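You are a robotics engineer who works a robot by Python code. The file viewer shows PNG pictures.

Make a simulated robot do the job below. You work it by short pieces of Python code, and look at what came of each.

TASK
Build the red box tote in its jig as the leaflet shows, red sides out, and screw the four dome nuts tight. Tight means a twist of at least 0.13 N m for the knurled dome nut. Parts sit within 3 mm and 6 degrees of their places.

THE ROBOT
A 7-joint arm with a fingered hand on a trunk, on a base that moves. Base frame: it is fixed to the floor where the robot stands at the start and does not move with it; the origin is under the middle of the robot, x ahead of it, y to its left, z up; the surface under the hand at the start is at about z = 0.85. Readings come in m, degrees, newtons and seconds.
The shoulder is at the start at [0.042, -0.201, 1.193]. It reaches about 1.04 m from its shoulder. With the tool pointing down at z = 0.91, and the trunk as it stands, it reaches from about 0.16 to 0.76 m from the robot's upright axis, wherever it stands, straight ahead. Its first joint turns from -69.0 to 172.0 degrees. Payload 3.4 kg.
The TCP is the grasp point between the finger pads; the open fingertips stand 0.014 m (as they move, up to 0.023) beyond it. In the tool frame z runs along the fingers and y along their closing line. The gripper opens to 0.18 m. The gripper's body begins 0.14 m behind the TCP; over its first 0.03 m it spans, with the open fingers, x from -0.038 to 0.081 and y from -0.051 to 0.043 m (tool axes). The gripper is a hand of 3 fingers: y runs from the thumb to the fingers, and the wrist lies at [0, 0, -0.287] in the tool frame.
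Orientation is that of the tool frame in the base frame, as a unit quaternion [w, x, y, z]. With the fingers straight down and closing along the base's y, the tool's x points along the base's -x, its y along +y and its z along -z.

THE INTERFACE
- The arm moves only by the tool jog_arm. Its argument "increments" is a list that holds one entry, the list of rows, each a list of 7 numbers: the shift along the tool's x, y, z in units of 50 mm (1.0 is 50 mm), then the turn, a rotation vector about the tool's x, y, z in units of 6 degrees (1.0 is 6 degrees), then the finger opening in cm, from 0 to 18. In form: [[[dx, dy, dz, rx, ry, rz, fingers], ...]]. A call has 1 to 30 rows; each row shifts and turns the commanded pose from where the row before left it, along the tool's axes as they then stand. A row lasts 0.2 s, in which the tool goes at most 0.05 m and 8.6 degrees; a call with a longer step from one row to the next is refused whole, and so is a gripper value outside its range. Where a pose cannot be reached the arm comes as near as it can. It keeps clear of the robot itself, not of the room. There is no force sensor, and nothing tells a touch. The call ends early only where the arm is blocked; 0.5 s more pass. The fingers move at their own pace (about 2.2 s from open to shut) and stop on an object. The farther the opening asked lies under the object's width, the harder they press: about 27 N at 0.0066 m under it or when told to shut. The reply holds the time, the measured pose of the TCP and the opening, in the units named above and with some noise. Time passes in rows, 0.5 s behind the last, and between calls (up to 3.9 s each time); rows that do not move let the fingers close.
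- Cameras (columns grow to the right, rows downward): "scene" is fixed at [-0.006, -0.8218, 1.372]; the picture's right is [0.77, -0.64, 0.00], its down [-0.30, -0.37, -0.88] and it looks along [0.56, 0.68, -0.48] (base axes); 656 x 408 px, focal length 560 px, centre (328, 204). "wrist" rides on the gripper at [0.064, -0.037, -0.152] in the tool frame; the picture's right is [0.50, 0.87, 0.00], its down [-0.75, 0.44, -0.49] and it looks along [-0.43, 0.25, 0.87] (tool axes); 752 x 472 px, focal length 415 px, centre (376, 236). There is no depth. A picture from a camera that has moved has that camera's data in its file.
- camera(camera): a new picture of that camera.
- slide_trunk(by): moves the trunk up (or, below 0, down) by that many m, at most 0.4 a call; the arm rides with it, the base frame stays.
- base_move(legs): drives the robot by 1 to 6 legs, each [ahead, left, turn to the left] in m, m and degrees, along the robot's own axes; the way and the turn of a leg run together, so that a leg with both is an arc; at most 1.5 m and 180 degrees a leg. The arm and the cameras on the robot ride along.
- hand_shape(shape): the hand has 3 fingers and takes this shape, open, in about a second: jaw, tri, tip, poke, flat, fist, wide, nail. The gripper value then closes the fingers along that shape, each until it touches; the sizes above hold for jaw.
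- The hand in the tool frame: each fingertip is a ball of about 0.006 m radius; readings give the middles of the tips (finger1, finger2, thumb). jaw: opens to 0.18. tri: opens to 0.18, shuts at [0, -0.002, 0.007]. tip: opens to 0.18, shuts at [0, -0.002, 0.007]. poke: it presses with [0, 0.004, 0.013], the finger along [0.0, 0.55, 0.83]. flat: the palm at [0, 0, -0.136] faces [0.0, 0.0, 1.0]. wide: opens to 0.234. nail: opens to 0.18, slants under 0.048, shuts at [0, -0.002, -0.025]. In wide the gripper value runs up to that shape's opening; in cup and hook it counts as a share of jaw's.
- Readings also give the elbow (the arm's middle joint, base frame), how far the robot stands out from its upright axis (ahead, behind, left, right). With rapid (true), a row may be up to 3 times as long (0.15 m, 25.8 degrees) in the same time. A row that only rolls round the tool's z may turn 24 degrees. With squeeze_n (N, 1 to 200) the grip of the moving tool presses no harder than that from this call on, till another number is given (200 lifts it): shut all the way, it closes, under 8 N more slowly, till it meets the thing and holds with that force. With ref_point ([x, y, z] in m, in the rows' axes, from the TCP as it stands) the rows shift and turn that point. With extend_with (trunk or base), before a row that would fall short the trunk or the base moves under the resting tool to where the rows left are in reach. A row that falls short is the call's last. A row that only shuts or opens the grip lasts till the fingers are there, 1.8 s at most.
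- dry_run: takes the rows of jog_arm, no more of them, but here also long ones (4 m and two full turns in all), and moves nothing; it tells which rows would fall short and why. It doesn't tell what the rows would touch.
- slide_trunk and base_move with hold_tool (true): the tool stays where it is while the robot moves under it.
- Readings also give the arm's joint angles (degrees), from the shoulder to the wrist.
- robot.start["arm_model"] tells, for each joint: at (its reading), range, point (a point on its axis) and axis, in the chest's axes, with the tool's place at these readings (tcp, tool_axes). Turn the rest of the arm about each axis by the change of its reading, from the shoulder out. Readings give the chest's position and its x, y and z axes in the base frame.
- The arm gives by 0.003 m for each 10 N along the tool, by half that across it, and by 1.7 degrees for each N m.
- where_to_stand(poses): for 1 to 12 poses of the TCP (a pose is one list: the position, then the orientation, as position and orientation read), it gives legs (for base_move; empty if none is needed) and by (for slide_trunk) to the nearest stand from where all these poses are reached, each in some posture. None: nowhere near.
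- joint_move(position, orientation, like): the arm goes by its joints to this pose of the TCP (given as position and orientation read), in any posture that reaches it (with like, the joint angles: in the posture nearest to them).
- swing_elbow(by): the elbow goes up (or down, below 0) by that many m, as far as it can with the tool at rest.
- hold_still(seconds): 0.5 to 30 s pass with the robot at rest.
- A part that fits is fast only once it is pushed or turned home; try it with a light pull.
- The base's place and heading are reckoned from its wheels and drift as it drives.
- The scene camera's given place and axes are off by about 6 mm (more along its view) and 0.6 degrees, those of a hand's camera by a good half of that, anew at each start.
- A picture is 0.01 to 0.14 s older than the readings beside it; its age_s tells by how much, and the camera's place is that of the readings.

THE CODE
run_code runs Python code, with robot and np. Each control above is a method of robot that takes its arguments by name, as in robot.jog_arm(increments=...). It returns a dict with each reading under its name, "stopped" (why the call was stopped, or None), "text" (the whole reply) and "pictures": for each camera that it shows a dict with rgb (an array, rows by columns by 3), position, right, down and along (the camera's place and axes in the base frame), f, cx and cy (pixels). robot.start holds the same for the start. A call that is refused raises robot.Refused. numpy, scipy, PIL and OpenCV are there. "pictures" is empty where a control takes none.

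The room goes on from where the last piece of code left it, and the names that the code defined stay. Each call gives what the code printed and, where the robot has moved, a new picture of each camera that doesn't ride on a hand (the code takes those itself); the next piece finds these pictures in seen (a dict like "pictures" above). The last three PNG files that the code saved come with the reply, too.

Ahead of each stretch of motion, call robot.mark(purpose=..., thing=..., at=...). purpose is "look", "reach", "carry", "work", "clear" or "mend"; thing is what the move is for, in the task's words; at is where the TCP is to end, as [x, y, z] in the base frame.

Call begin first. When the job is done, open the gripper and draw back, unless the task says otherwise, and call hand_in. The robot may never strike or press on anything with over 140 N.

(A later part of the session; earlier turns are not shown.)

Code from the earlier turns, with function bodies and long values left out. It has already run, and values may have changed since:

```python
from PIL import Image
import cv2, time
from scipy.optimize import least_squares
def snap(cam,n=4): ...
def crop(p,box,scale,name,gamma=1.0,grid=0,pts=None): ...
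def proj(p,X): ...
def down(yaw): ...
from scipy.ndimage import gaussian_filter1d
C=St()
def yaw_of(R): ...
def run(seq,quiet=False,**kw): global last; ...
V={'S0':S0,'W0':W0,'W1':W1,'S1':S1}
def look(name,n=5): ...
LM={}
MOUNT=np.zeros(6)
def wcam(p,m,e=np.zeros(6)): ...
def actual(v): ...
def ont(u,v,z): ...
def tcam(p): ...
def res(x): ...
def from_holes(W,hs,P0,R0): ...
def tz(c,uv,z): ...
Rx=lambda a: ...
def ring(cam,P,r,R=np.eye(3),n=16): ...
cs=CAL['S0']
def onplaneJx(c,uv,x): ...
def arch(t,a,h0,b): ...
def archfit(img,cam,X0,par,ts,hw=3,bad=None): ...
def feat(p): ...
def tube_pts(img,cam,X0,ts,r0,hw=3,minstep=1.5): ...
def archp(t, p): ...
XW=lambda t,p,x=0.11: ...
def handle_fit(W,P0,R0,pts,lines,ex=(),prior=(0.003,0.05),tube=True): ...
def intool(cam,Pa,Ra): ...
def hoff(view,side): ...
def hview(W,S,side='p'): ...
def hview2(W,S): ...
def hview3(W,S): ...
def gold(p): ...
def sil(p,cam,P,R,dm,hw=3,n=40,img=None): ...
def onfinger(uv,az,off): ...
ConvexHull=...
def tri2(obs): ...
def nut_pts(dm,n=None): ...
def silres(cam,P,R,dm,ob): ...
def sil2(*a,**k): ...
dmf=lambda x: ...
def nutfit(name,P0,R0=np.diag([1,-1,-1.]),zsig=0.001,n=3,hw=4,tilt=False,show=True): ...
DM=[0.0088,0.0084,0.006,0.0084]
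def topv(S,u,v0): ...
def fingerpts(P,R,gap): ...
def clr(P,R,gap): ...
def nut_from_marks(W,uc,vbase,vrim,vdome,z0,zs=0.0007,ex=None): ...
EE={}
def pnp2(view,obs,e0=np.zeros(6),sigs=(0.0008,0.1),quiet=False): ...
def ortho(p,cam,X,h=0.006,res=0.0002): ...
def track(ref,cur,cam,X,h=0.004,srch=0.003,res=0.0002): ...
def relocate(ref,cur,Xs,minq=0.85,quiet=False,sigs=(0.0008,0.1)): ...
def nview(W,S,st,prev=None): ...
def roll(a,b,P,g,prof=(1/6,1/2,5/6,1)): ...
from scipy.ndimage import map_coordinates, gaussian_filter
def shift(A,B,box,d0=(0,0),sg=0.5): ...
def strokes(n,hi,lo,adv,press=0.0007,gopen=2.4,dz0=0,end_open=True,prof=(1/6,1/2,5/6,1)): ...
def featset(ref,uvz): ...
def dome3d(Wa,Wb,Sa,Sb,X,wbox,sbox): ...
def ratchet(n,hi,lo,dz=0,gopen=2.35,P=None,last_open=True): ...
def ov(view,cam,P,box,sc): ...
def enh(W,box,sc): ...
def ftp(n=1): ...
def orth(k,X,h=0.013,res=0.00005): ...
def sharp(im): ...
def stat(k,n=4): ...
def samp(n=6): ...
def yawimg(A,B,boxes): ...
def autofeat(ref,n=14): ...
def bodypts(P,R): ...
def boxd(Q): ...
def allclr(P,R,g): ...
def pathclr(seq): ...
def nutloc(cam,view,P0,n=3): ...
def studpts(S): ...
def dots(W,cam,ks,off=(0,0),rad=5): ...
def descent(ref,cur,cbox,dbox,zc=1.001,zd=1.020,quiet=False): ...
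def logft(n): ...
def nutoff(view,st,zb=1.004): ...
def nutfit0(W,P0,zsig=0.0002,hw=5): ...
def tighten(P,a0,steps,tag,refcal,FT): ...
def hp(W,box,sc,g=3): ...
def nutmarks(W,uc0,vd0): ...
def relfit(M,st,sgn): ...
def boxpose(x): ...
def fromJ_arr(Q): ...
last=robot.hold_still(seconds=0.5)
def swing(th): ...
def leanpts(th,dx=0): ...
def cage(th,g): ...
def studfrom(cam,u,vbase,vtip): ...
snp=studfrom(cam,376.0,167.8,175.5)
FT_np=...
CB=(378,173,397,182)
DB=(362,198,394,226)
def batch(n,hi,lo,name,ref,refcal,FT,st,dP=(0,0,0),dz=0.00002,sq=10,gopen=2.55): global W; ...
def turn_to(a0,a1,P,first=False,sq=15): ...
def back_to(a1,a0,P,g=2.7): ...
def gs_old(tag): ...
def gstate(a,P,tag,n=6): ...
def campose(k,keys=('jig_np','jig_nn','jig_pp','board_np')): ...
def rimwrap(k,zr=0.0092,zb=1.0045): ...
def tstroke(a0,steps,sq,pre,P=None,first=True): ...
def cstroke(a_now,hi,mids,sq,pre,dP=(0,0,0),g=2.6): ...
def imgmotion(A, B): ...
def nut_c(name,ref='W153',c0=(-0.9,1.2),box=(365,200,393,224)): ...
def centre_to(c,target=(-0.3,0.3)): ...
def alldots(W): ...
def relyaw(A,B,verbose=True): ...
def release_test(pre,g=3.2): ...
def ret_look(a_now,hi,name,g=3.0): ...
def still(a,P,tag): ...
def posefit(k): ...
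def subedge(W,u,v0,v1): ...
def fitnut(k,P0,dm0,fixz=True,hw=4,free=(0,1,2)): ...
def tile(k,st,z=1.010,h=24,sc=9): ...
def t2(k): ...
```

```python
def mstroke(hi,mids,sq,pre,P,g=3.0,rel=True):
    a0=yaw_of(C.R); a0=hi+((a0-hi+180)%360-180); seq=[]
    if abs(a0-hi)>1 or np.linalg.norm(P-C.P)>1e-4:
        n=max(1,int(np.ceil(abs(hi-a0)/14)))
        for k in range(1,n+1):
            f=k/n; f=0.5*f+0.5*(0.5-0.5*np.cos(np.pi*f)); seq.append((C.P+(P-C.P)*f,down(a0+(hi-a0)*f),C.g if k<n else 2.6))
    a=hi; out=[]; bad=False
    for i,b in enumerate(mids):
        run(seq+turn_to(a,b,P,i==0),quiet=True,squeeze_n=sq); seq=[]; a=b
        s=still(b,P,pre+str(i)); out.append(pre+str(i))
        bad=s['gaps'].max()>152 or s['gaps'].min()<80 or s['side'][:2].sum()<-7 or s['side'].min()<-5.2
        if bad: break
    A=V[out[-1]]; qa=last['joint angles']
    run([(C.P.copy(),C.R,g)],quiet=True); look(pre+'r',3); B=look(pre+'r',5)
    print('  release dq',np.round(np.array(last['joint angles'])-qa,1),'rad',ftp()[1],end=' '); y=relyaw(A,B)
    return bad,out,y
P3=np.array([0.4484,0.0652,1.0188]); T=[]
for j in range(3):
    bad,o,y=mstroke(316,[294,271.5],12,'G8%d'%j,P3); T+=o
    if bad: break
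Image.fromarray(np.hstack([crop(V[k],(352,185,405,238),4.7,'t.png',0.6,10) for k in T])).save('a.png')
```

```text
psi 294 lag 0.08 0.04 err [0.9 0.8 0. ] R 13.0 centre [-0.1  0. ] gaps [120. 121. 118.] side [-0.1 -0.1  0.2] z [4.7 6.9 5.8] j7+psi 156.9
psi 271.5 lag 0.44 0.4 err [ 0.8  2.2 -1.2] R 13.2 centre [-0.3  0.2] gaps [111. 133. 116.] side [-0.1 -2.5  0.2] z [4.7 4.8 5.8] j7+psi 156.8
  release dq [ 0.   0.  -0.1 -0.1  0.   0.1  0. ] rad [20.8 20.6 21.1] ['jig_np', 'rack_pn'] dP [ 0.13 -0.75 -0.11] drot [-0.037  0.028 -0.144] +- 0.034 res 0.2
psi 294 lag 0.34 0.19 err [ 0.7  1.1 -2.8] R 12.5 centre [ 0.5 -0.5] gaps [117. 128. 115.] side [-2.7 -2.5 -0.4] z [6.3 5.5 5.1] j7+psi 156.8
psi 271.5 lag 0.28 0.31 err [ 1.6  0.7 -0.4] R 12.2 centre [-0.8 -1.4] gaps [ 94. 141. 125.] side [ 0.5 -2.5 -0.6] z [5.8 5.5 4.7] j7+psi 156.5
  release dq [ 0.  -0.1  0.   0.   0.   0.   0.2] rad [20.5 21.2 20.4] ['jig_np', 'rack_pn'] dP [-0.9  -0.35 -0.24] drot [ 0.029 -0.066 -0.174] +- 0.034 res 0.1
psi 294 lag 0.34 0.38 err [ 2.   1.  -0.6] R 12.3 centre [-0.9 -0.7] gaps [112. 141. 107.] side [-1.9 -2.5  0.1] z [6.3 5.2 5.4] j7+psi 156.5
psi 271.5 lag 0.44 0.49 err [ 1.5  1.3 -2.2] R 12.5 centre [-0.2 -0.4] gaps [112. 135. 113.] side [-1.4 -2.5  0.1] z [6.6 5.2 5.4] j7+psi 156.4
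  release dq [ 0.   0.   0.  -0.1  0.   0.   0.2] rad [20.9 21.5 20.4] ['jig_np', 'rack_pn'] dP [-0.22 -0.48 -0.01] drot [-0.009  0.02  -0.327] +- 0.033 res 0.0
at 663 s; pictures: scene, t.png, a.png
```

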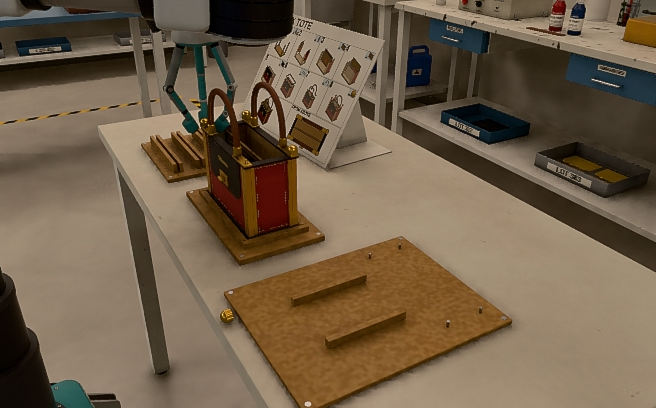

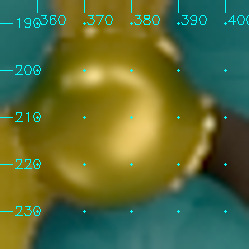

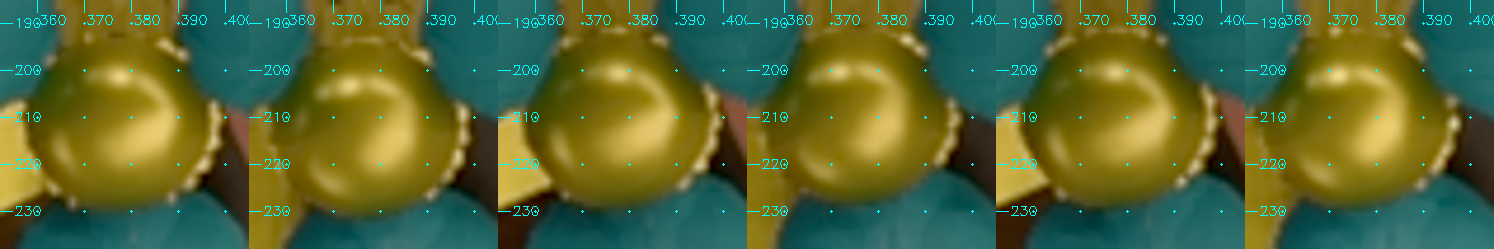

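```python
def nutuv(k):
    W=V[k]; rgb=W['rgb']; gld=rgb[...,0]-rgb[...,2]*1.0-np.clip(rgb[...,1]-rgb[...,0],0,None)*3
    # coarse centre from the bright dome highlights
    sub=gaussian_filter(gld,1.0)
    tc=tcam(W); 
    return None
def domefit(k,z=0.0125):
    """nut axis in tool frame from the lower half of the outline (against fingers / dark frame)"""
    W=V[k]; tc=tcam(W); R0=np.diag([1,-1,-1.]); rgb=W['rgb']
    G=gaussian_filter(np.clip((rgb[...,0]-rgb[...,2])/(rgb[...,0]+12)*np.minimum(rgb[...,0]/45,1),-0.2,1),0.4)
    best=None
    for x0 in ((0,0),(0.002,0),(-0.002,0),(0,0.002),(0,-0.002)):
        P=np.array([x0[0],x0[1],z])
        for it in range(3):
            U=proj(tc,P+nut_pts(DM)@R0.T); pts=[];ns=[]
            for a in np.radians(np.arange(62,119,7)):
                nn=np.array([np.cos(a),np.sin(a)]); h=U@nn; w=np.exp((h-h.max())/0.15); q=(w@U)/w.sum(); q=q+nn*(h.max()-q@nn)
                s_=np.arange(-6,6.01,0.1); Q=q+s_[:,None]*nn; pr=map_coordinates(G,[Q[:,1]-.5,Q[:,0]-.5],order=1); g=-gaussian_filter1d(pr,5,order=1); i=g.argmax()
                wg=np.clip(g-0.6*g[i],0,None)*(np.abs(s_-s_[i])<1.5); pts.append(q+nn*(wg@s_)/wg.sum()); ns.append(nn)
            ob=(np.array(pts),np.array(ns))
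            s=least_squares(lambda y: silres(tc,np.r_[y,z],R0,DM,ob)/0.3,P[:2],x_scale=0.001,loss='soft_l1',max_nfev=8); P[:2]=s.x
        if best is None or s.cost<best[0]: best=(s.cost,P.copy())
        if best[0]<4: break
    return best[1],best[0],tc
def teeth(k,rng=(62,112),plot=False):
    P,cost,tc=domefit(k); W=V[k]
    th=np.radians(np.arange(rng[0],rng[1],0.5)); rr=np.linspace(0.0072,0.0102,16)
    X=np.stack([P[0]+rr[:,None]*np.cos(th),P[1]+rr[:,None]*np.sin(th),np.full((16,len(th)),P[2]-0.0088)],-1).reshape(-1,3)
    U=proj(tc,X); im=np.stack([map_coordinates(W['rgb'][...,j],[U[:,1]-0.5,U[:,0]-0.5],order=3) for j in range(3)],-1).reshape(16,len(th),3)
    pr=im[...,0].max(0); pr=pr-gaussian_filter1d(pr,16,mode='nearest'); win=np.hanning(len(th))**0.5
    zc=(pr*win*np.exp(1j*th*24)).sum(); ph=np.degrees(np.angle(zc))/24%15
    return ph,abs(zc)/win.sum(),P,cost,im
def phases(ks):
    ims=[]
    for k in ks:
        ph,amp,P,cost,im=teeth(k); a=yaw_of(V[k]['cmd'][1])%360
        print(k,'psi %.1f'%a,'phase in tool %.1f'%ph,'in world %.1f'%((ph-a)%15),'amp %.1f'%amp,'c',(P[:2]*1000).round(1),'cost %.1f'%cost)
        im=cv2.resize((np.clip(im/255,0,1)**0.7*255).astype(np.uint8),(600,48),interpolation=cv2.INTER_CUBIC); cv2.putText(im,k,(2,14),0,0.5,(255,255,255),1); ims.append(im)
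    Image.fromarray(np.vstack(ims)).save('a.png')
phases(['W156','G40','G41','G42','G43','W157','G60','G61','G62','R1b','W158','W159','G800','G801','G80r','G810','G811','G81r','G820','G821','G82r'])
```

```text
W156 psi 312.0 phase in tool 0.5 in world 3.5 amp 15.3 c [-0.5  0.6] cost 5.1
G40 psi 301.0 phase in tool 10.8 in world 9.8 amp 14.3 c [-0.6  1.5] cost 5.5
G41 psi 291.0 phase in tool 14.4 in world 8.4 amp 12.1 c [-0.8  1.8] cost 3.9
G42 psi 281.0 phase in tool 12.4 in world 1.4 amp 16.9 c [-0.8  2.1] cost 4.0
G43 psi 271.0 phase in tool 8.9 in world 7.9 amp 12.4 c [-0.9  1.2] cost 3.7
W157 psi 320.7 phase in tool 4.7 in world 14.0 amp 14.0 c [-1.3  1.1] cost 3.2
G60 psi 294.0 phase in tool 6.9 in world 12.9 amp 15.8 c [-0.   2.9] cost 6.6
G61 psi 272.0 phase in tool 5.1 in world 3.1 amp 15.1 c [-0.2  1.9] cost 2.2
G62 psi 267.0 phase in tool 6.4 in world 9.4 amp 13.0 c [-2.3 -0.6] cost 2.1
R1b psi 267.0 phase in tool 7.2 in world 10.2 amp 16.3 c [-1.1  0. ] cost 15.3
W158 psi 320.7 phase in tool 14.3 in world 8.6 amp 9.3 c [-0.5  4.4] cost 3.1
W159 psi 308.0 phase in tool 10.9 in world 2.9 amp 15.3 c [-0.3 -0.5] cost 6.3
G800 psi 294.0 phase in tool 11.3 in world 2.3 amp 17.2 c [-1.2 -0.2] cost 7.1
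G801 psi 271.5 phase in tool 1.4 in world 14.9 amp 10.8 c [-1.8 -0. ] cost 1.9
G80r psi 271.5 phase in tool 0.9 in world 14.4 amp 14.9 c [-1.4  0.4] cost 23.0
G810 psi 294.0 phase in tool 13.4 in world 4.4 amp 14.8 c [-1.  -0.3] cost 3.9
G811 psi 271.5 phase in tool 13.3 in world 11.8 amp 4.1 c [-0.9 -1.2] cost 4.1
G81r psi 271.5 phase in tool 4.2 in world 2.7 amp 6.5 c [-0.  1.] cost 37.0
G820 psi 294.0 phase in tool 14.8 in world 5.8 amp 13.9 c [-1.1 -0.7] cost 6.6
G821 psi 271.5 phase in tool 0.2 in world 13.7 amp 6.0 c [-1.3 -1. ] cost 3.7
G82r psi 271.5 phase in tool 1.5 in world 15.0 amp 8.7 c [-0.5  0.3] cost 17.2
at 663 s; pictures: a.png
```

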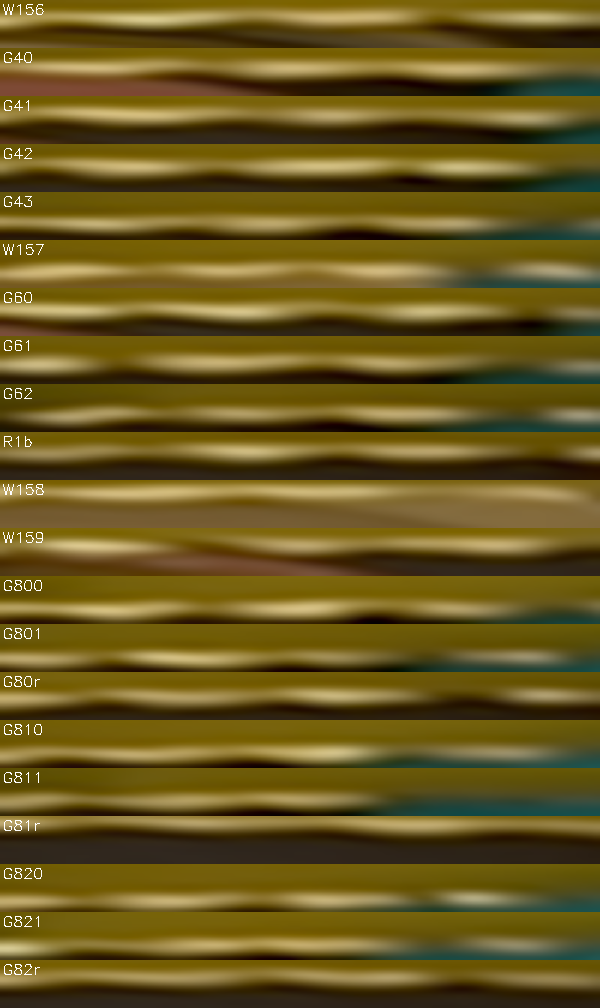

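```python
T=[]
for j in range(3):
    bad,o,y=mstroke(316,[294,271.5],12,'G9%d'%j,P3); T+=o+['G9%dr'%j]
    if bad or y<-0.5: break
phases(T)
Image.fromarray(np.hstack([crop(V[k],(352,185,405,238),4.7,'t.png',0.6,10) for k in T if k[-1]!='r'])).save('b.png')
```

```text
psi 294 lag 0.24 0.19 err [ 1.   1.4 -1.9] R 12.9 centre [-0.1 -0.2] gaps [132. 123. 105.] side [-2.7  0.2  0.6] z [5.6 6.  6. ] j7+psi 156.8
psi 271.5 lag 0.28 0.12 err [ 0.9  3.1 -2. ] R 12.5 centre [-1.3 -0.2] gaps [ 85. 143. 132.] side [ 3.9 -3.4 -0.5] z [7.1 6.2 5.1] j7+psi 156.9
  release dq [-0.1  0.1  0.   0.1  0.1  0.   0. ] rad [19.8 21.4 21.1] ['jig_np', 'rack_pn'] dP [-0.26 -0.89  0.01] drot [ 0.099  0.086 -0.22 ] +- 0.034 res 0.2
psi 294 lag 0.08 0.06 err [ 1.4  1.6 -1.7] R 10.6 centre [-0.2 -1.6] gaps [102. 143. 115.] side [-1.9 -2.4  0.1] z [4.8 5.3 5.6] j7+psi 156.8
psi 271.5 lag 0.12 -0.01 err [ 2.5  1.8 -1.2] R 14.3 centre [ 4.9 -1.2] gaps [ 26. 106. 228.] side [10.8 -2.9  0.1] z [1.8 4.9 6.6] j7+psi 156.9
  release dq [ 0.   0.  -0.1  0.   0.1  0.1  0.1] rad [14.1 13.9 18. ] ['jig_np', 'jig_pp', 'rack_pn'] dP [-1.23 -1.52  0.06] drot [-0.071  0.167 -0.234] +- 0.032 res 0.8
G900 psi 294.0 phase in tool 0.7 in world 6.7 amp 11.3 c [-0.9  0.4] cost 3.9
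G901 psi 271.5 phase in tool 0.6 in world 14.1 amp 16.7 c [-2.4  0.4] cost 1.8
G90r psi 271.5 phase in tool 1.9 in world 0.4 amp 15.0 c [-0.9  1.2] cost 5.2
G910 psi 294.0 phase in tool 12.6 in world 3.6 amp 1.9 c [-1.  -0.3] cost 2.1
G911 psi 271.5 phase in tool 1.6 in world 0.1 amp 0.1 c [-2.5 -2.6] cost 0.7
G91r psi 271.5 phase in tool 2.1 in world 0.6 amp 10.8 c [-0.4 -0.9] cost 7.5
at 674 s; pictures: scene, a.png, t.png, b.png
```

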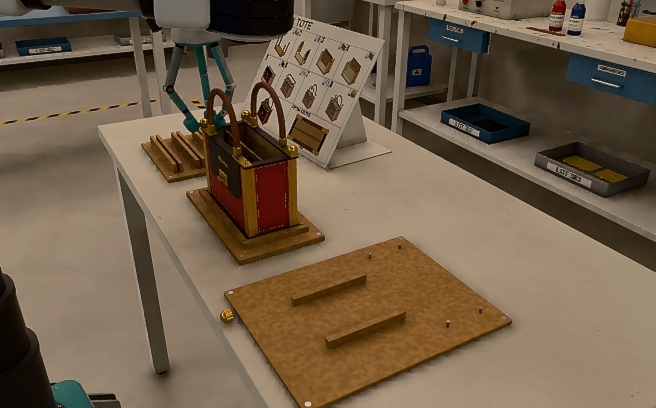

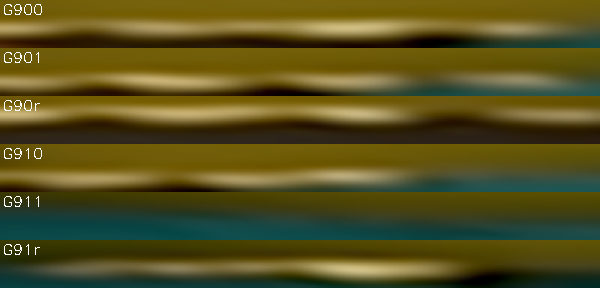

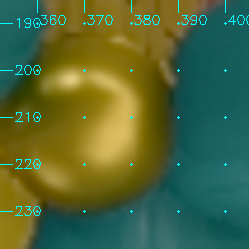

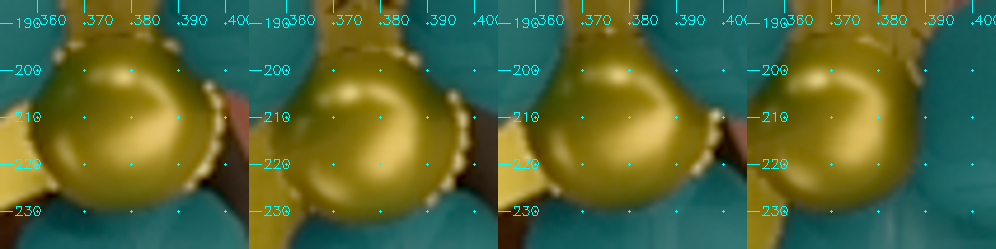

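```python
run([(P3,down(271.5),3.3)]+[(P3+[0,0,0.0005*f],down(271.5+(320.7-271.5)*f),3.3-0.6*f*f) for f in (0.2,0.55,0.86,1.0)])
look('W160',3); W=look('W160',6); relocate('W146','W160',FT_np,sigs=(0.0015,0.25),quiet=True); Pa,Ra=actual('W160'); print('tcp-stud',(Pa-snp)*1000,'actual-cmd',(Pa-C.P)*1000)
descent('W149','W160',CB,DB); print(ftp()); phases(['G91r','W160'])
Image.fromarray(np.hstack([crop(V[k],(340,160,415,240),6,'t.png',0.6,5) for k in ('W153','W158','W160')])).save('a.png')
crop(W,(0,0,752,472),1.8,'b.png',0.7);
```

```text
t 675.8 P [0.4492 0.0662 1.0185] err mm [ 0.8  1.  -0.8] rot err [ 0.36 -0.01  0.04] yaw -39.3 gap 0.0272 q [84.8, 44.1, -84.1, 111.5, -93.3, 93.2, -163.7] stopped None
tcp-stud [-0.0656  0.4687  6.231 ] actual-cmd [ 0.2479  0.8786 -2.269 ]
descent 3.96 mm side res [-0.42  0.01] box shift [-0.3  0.1  0. ] q 0.81 0.97
('rad', array([20.2, 19.5, 20.6]), 'az', array([ 31., 147., -89.]), 'z', array([6.3, 6.6, 7.2]))
G91r psi 271.5 phase in tool 2.1 in world 0.6 amp 10.8 c [-0.4 -0.9] cost 7.5
W160 psi 320.7 phase in tool 6.6 in world 0.9 amp 14.6 c [ 0.1 -0.4] cost 4.6
at 676 s; pictures: scene, t.png, a.png, b.png
```

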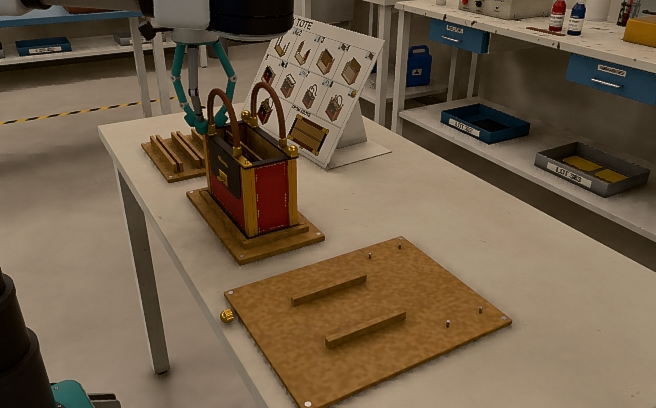

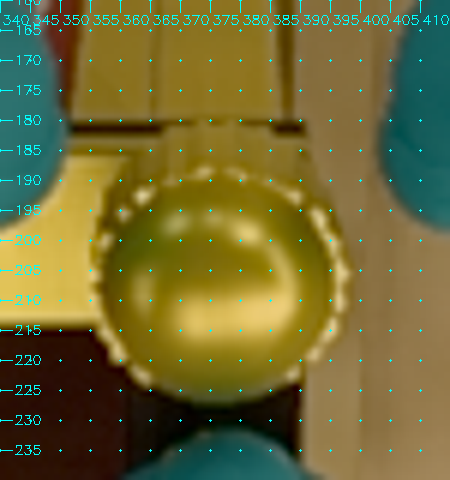

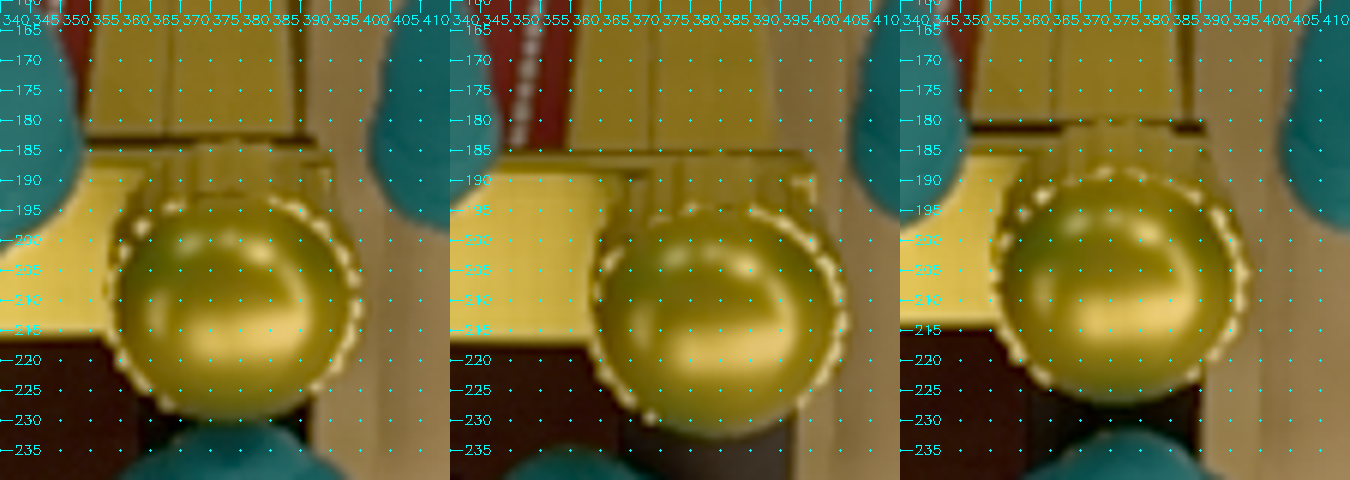

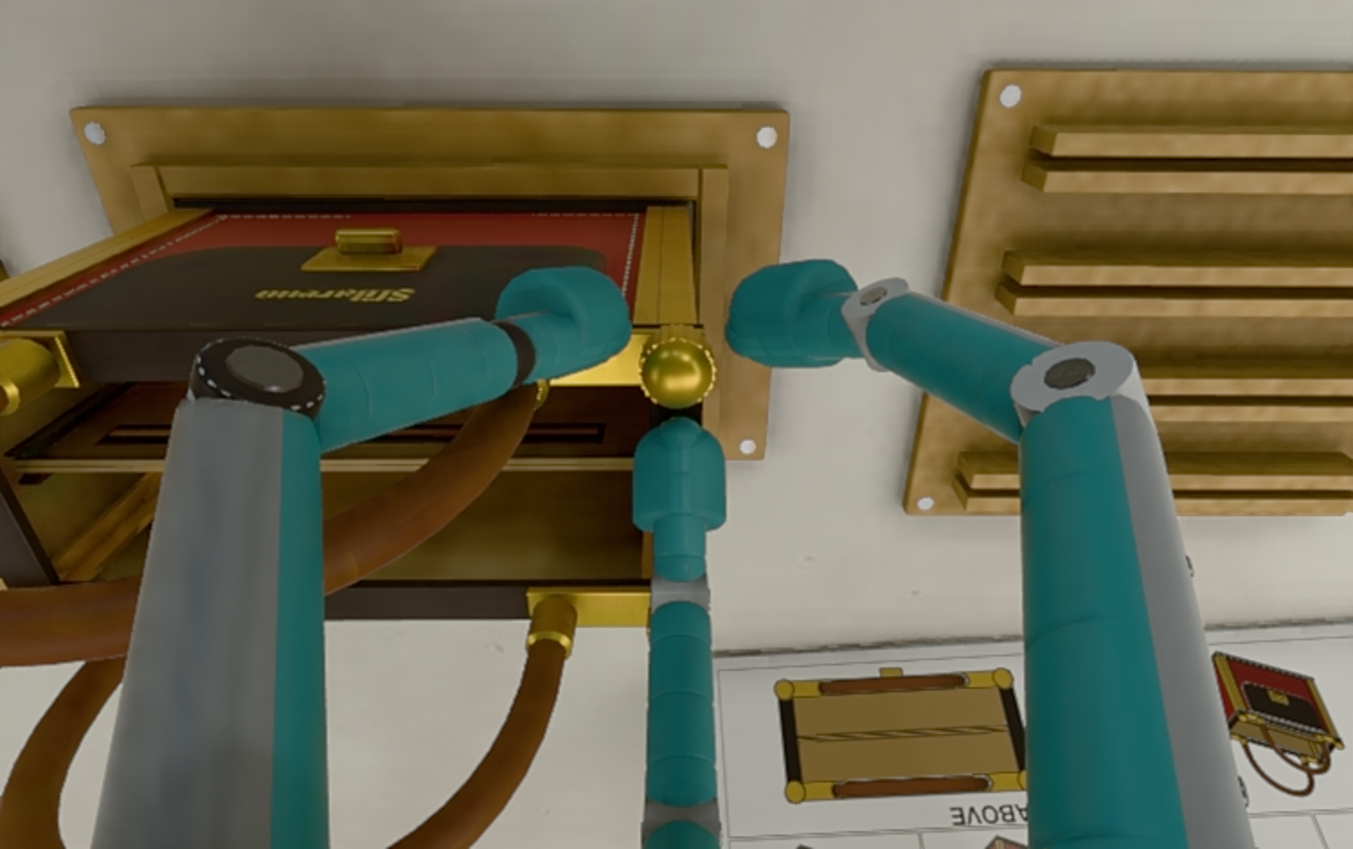

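```python
Image.fromarray(np.vstack([np.hstack([crop(V[k],(345,100,405,135),10,'t.png',0.5,5),crop(V[k],(80,100,140,135),10,'t.png',0.5,5)]) for k in ('W149','W153','W160')])).save('a.png')
for k in ('W149','W153','W160'): print(k,alldots(V[k]))
```

```text
W149 {'jig_np': array([426.98,  77.06]), 'jig_nn': array([55.67, 73.82]), 'jig_pp': array([415.82, 248.24]), 'rack_nn': array([561.9 ,  54.78]), 'rack_pn': array([514.16, 280.96])}
W153 {'jig_np': array([427.74,  76.74]), 'jig_nn': array([56.14, 78.59]), 'jig_pp': array([418.5 , 249.05]), 'rack_nn': array([563.66,  52.43]), 'rack_pn': array([518.18, 280.25])}
W160 {'jig_np': array([426.05,  76.28]), 'jig_nn': array([52.3 , 74.26]), 'jig_pp': array([415.47, 248.45]), 'rack_nn': array([561.7 ,  53.42]), 'rack_pn': array([514.42, 280.36])}
at 676 s; pictures: t.png, a.png
```

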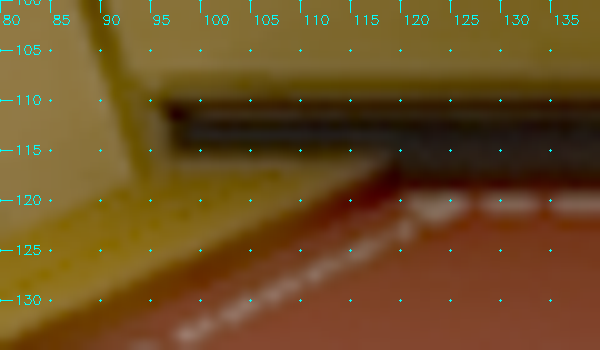

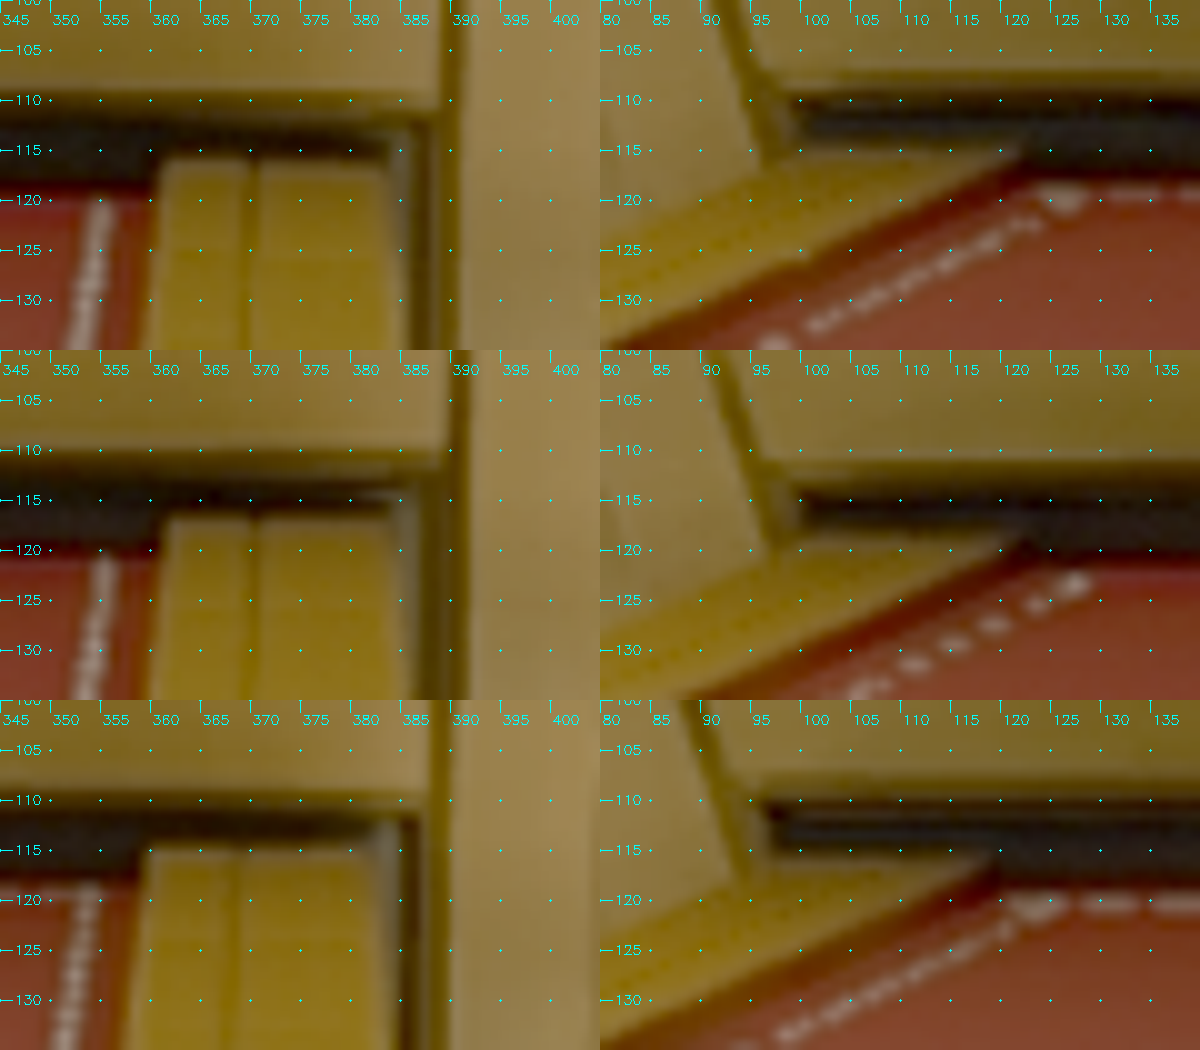

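```python
def descent2(ref,cur,fbox=(358,113,384,122),dbox=(363,199,393,224),zf=0.873,zd=1.019):
    A,B=V[ref],V[cur]; ca,n=posefit(ref); a,b=alldots(A),alldots(B); ks=[k for k in a if k in b]
    cb=pnp2(cur,[(tz(ca,a[k],LM[k][2]),b[k],0.1) for k in ks],EE[ref],sigs=(0.002,0.25),quiet=True)
    def sh(box,z,dv=0):
        uv=np.array([(box[0]+box[2])/2,(box[1]+box[3])/2]); X=tz(ca,uv,z); d0=proj(cb,X)-uv; best=None
        for du in(-2,0,2):
            d,q=shift(A,B,box,d0=d0+[du,dv-1])
            if best is None or q>best[1]: best=(d,q)
        return X,uv+best[0],best[1]
    Xc,uc,q1=sh(fbox,zf); lat=tz(cb,uc,zf)-Xc
    Xd_,ud,q2=sh(dbox,zd,-3)
    J=(proj(cb,Xd_+lat-[0,0,0.001])-proj(cb,Xd_+lat)); r=ud-proj(cb,Xd_+lat); dz=(r@J)/(J@J)
    print(cur,len(ks),'descent %.2f mm'%dz,'side res',np.round(r-dz*J,2),'foot shift',(lat*1000).round(2),'q',round(q1,2),round(q2,2)); return dz
for k in ('W150','W151','W152','W153','W154','W157','W158','W160'): descent2('W149',k)
```

```text
W150 5 descent 1.28 mm side res [ 0.01 -0.  ] foot shift [-0.82 -0.03  0.  ] q 0.99 0.99
W151 4 descent 1.96 mm side res [ 0.33 -0.  ] foot shift [-0.22 -0.19  0.  ] q 0.99 0.99
W152 5 descent 2.67 mm side res [-0.26  0.01] foot shift [-0.3  -0.32  0.  ] q 0.99 0.99
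W153 5 descent 2.73 mm side res [-0.19  0.  ] foot shift [ 0.02 -0.36  0.  ] q 0.99 1.0
W154 5 descent 3.12 mm side res [-0.2   0.01] foot shift [-0.74  0.22  0.  ] q 1.0 0.99
W157 4 descent 3.16 mm side res [-0.02  0.  ] foot shift [-0.08  1.27  0.  ] q 1.0 0.99
W158 5 descent 3.37 mm side res [ 0.01 -0.  ] foot shift [0.87 1.08 0.  ] q 0.99 0.99
W160 5 descent 3.40 mm side res [-0.2  0. ] foot shift [-0.86 -0.14  0.  ] q 0.99 0.99
at 676 s; pictures: none, as the robot has not moved
```

```python
P3=np.array([0.4484,0.0653,1.0190]); T=[]
run([(P3,down(316),2.6)]+turn_to(316,300,P3,True),quiet=True,squeeze_n=10); s=still(300,P3,'H0_'); T.append('H0_')
for a in (296,292,288,284,280):
    run([(P3,down(a),0)],quiet=True); s=still(a,P3,'H%d'%a); T.append('H%d'%a)
    if s['gaps'].max()>152 or s['gaps'].min()<80: break
phases(['W160']+T)
for k0,k1 in zip(T[:-1],T[1:]): relyaw(V[k0],V[k1])
Image.fromarray(np.hstack([crop(V[k],(375,195,405,238),8,'t.png',0.6,5) for k in T])).save('b.png')
```

```text
psi 300 lag 0.15 0.2 err [ 2.5  1.6 -1.5] R 12.7 centre [-0.  -2.5] gaps [100. 141. 119.] side [-2.1 -2.   0.3] z [6.6 7.2 5.2] j7+psi 156.7
psi 296 lag 0.4 0.32 err [ 2.   1.8 -1.6] R 12.6 centre [ 0.1 -2.6] gaps [ 88. 143. 129.] side [-0.1 -2.5  0.3] z [7.3 5.9 5.2] j7+psi 156.7
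psi 292 lag 0.17 0.23 err [ 2.   1.7 -1.7] R 12.9 centre [ 0.3 -2.3] gaps [ 92. 140. 128.] side [-0.4 -2.6  0.3] z [6.4 5.9 5.2] j7+psi 156.7
psi 288 lag 0.14 -0.02 err [ 1.3 -1.5 -2.7] R 13.3 centre [ 5.4 -3.8] gaps [ 27.  84. 249.] side [ 6.9  3.2 -0.2] z [3.8 5.2 5.7] j7+psi 156.8
W160 psi 320.7 phase in tool 6.6 in world 0.9 amp 14.6 c [ 0.1 -0.4] cost 4.6
H0_ psi 300.0 phase in tool 0.9 in world 0.9 amp 14.3 c [-0.4 -2.1] cost 6.3
H296 psi 296.0 phase in tool 12.1 in world 1.1 amp 13.4 c [-1.  -2.4] cost 3.6
H292 psi 292.0 phase in tool 13.1 in world 6.1 amp 10.3 c [-1.1 -2.1] cost 3.6
H288 psi 288.0 phase in tool 1.4 in world 13.4 amp 0.0 c [ 5.1 -6.2] cost 3.8
['jig_np', 'jig_nn', 'jig_pp'] dP [-0.49  0.61 -0.32] drot [ 0.014 -0.102 -4.063] +- 0.026 res 0.2
['jig_np'] dP [-0.56 -0.55 -0.08] drot [ 0.138  0.061 -4.653] +- 0.901 res 0.0
['jig_np'] dP [ 0.82 -2.05 -0.55] drot [-0.268  0.167 -2.492] +- 0.861 res 0.0
at 681 s; pictures: scene, a.png, t.png, b.png
```

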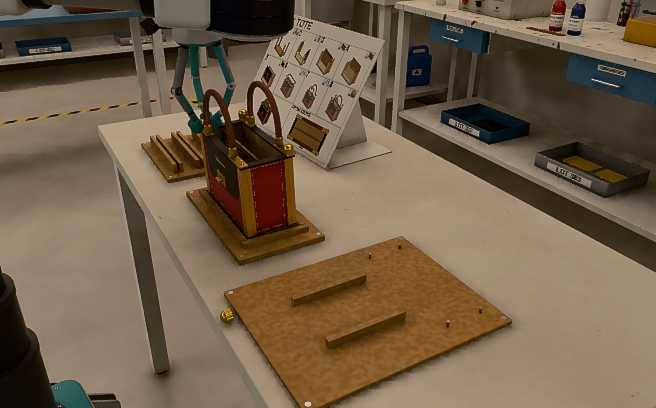

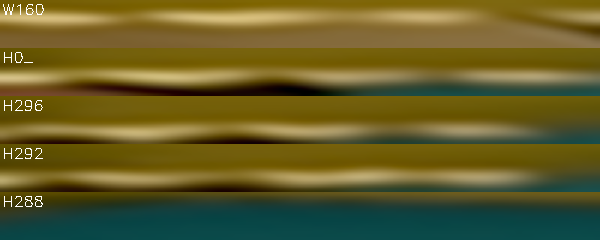

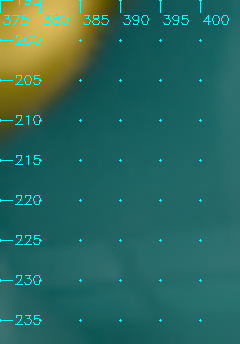

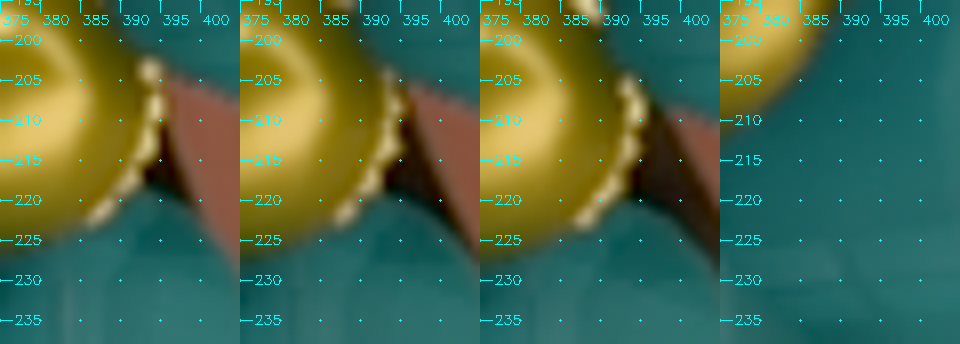

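```python
robot.mark(purpose="mend",thing="dome nut",at=[float(x) for x in P3])
run([(P3,down(288),1.8),(P3,down(288),2.5),(P3,down(288),3.4)],squeeze_n=10)
look('W161',3); W=look('W161',6); print(ftp()); crop(W,(0,0,752,472),1.8,'b.png',0.7); crop(W,(340,160,415,240),6,'a.png',0.6,5); print(domefit('W161')[:2])
```

```text
t 682.2 P [0.4501 0.0668 1.0188] err mm [ 1.7  1.5 -0.2] rot err [0.16 0.03 0.14] yaw -71.9 gap 0.0347 q [84.6, 44.0, -84.2, 111.4, -93.5, 93.0, -131.0] stopped None
('rad', array([23.5, 24.4, 22.5]), 'az', array([ 30., 150., -88.]), 'z', array([6. , 7.3, 6.3]))
(array([-0.0002,  0.0003,  0.0125]), np.float64(6.851363139366317))
at 682 s; pictures: scene, b.png, a.png
```

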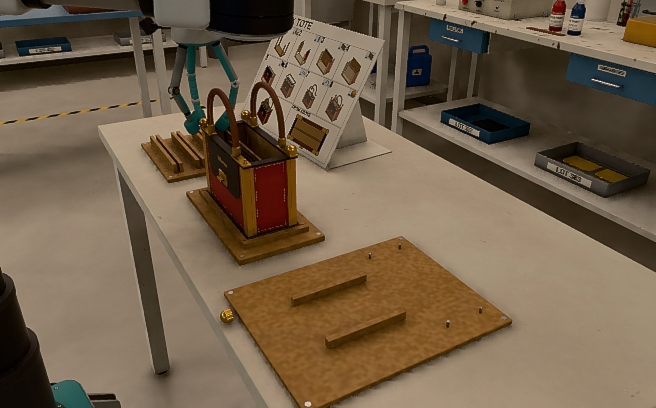

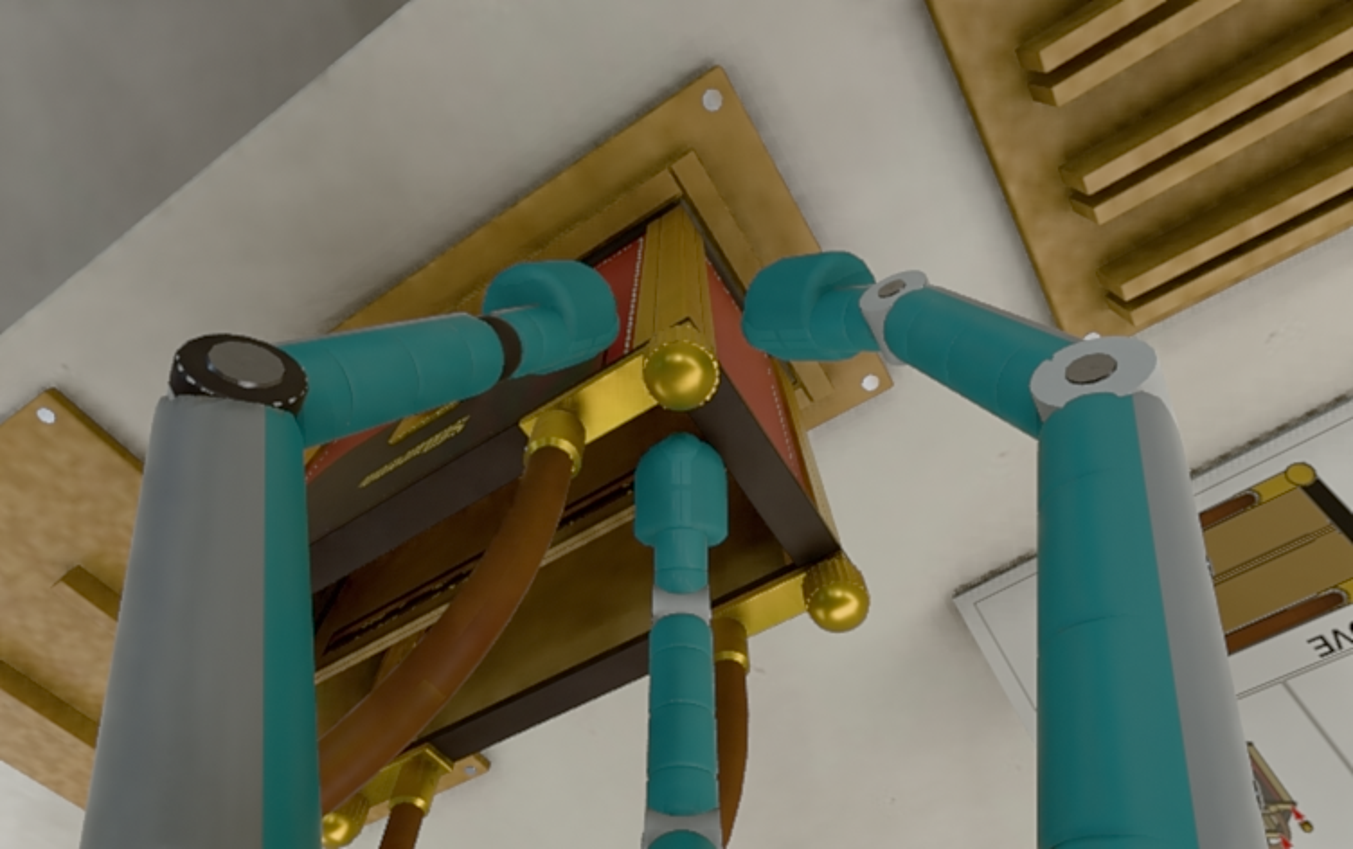

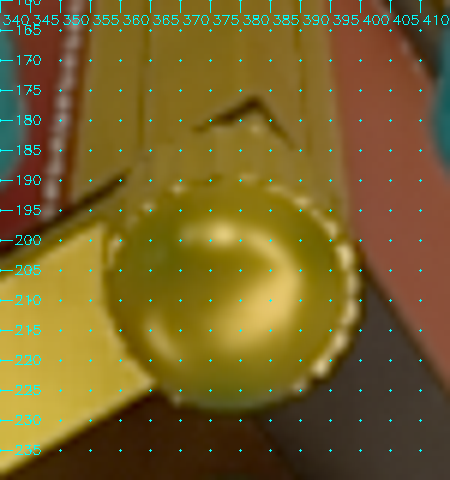

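```python
S=snap('scene',16); V['S161']=S
def stile(S,st,h=11,sc=26):
    c=dict(cs); u,v=proj(cs,np.r_[LM[st][:2],1.008]); u=int(round(u)); v=int(round(v))
    U=proj(cs,np.r_[LM[st][:2],1.0035]+nut_pts(DM))
    a=crop(S,(u-h,v-h,u+h,v+h),sc/1.7,'t.png',0.6,5,U[ConvexHull(U).vertices][::4]); cv2.putText(a,st,(5,a.shape[0]-8),0,0.6,(255,255,255),2); return a
Image.fromarray(np.vstack([np.hstack([stile(s_,st) for st in ('st_pn','st_pp','st_np','st_nn')]) for s_ in (S,V['S143'])])).save('a.png')
```

```text
at 682 s; pictures: t.png, a.png
```

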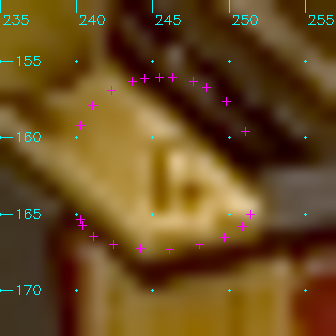

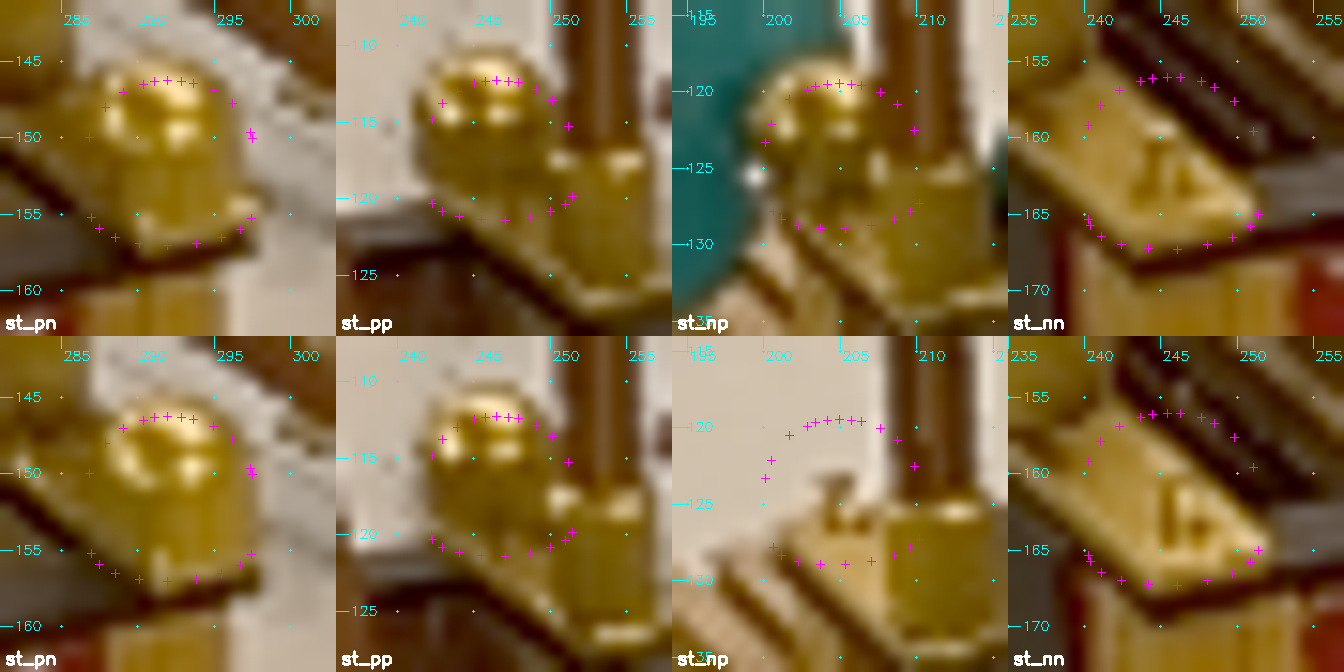

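```python
def quick(n,hi,lo,P,sq,name,end,g=2.8,ref='W149'):
    a0=yaw_of(C.R); a0=hi+((a0-hi+180)%360-180); seq=[]
    if abs(a0-hi)>0.5 or np.linalg.norm(P-C.P)>5e-4:
        m=max(1,int(np.ceil(abs(hi-a0)/14)))
        for k in range(1,m+1):
            f=k/m; f=0.5*f+0.5*(0.5-0.5*np.cos(np.pi*f)); seq.append((C.P+(P-C.P)*f,down(a0+(hi-a0)*f),C.g+(g-C.g)*f))
    A=hi-lo
    for i in range(n):
        seq.append((P,down(hi),0))
        for f in (0.02,0.22,0.58,0.90,1.0): seq.append((P,down(hi-A*f),0))
        seq.append((P,down(lo),g)); top=hi if i<n-1 else end
        for f in (0.20,0.56,0.90,1.0): seq.append((P,down(lo+(top-lo)*f),g))
    # split the calls where the hand is open
    while seq:
        k=min(30,len(seq))
        while k<len(seq) and not (seq[k][2]==0 and seq[k-1][2]>0): k-=1
        run(seq[:k],quiet=True,squeeze_n=sq); seq=seq[k:]
    look(name,3); W=look(name,6); print(last['clock'],'err',((np.array(last['position'])-P)*1000).round(1),ftp())
    if ref: return descent2(ref,name)
robot.mark(purpose="work",thing="dome nut",at=[0.4474,0.0649,1.0202])
P3=np.array([0.4474,0.0649,1.0202])
quick(6,320.7,262,P3,8,'W162',320.7); phases(['W161','W162'])
Image.fromarray(np.hstack([crop(V[k],(340,160,415,240),8,'t.png',0.6,5) for k in ('W160','W162')])).save('a.png')
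```

```text
713.6 err [ 1.9  0.3 -1.8] ('rad', array([20.6, 20.1, 20.9]), 'az', array([ 30., 152., -89.]), 'z', array([6.5, 6.8, 7. ]))
W162 5 descent 3.64 mm side res [-0.17  0.01] foot shift [0.91 1.12 0.  ] q 0.99 1.0
W161 psi 288.0 phase in tool 7.8 in world 4.8 amp 16.6 c [-0.2  0.3] cost 6.9
W162 psi 320.7 phase in tool 9.6 in world 3.9 amp 13.1 c [0.1 3.1] cost 8.7
at 714 s; pictures: scene, t.png, a.png
```

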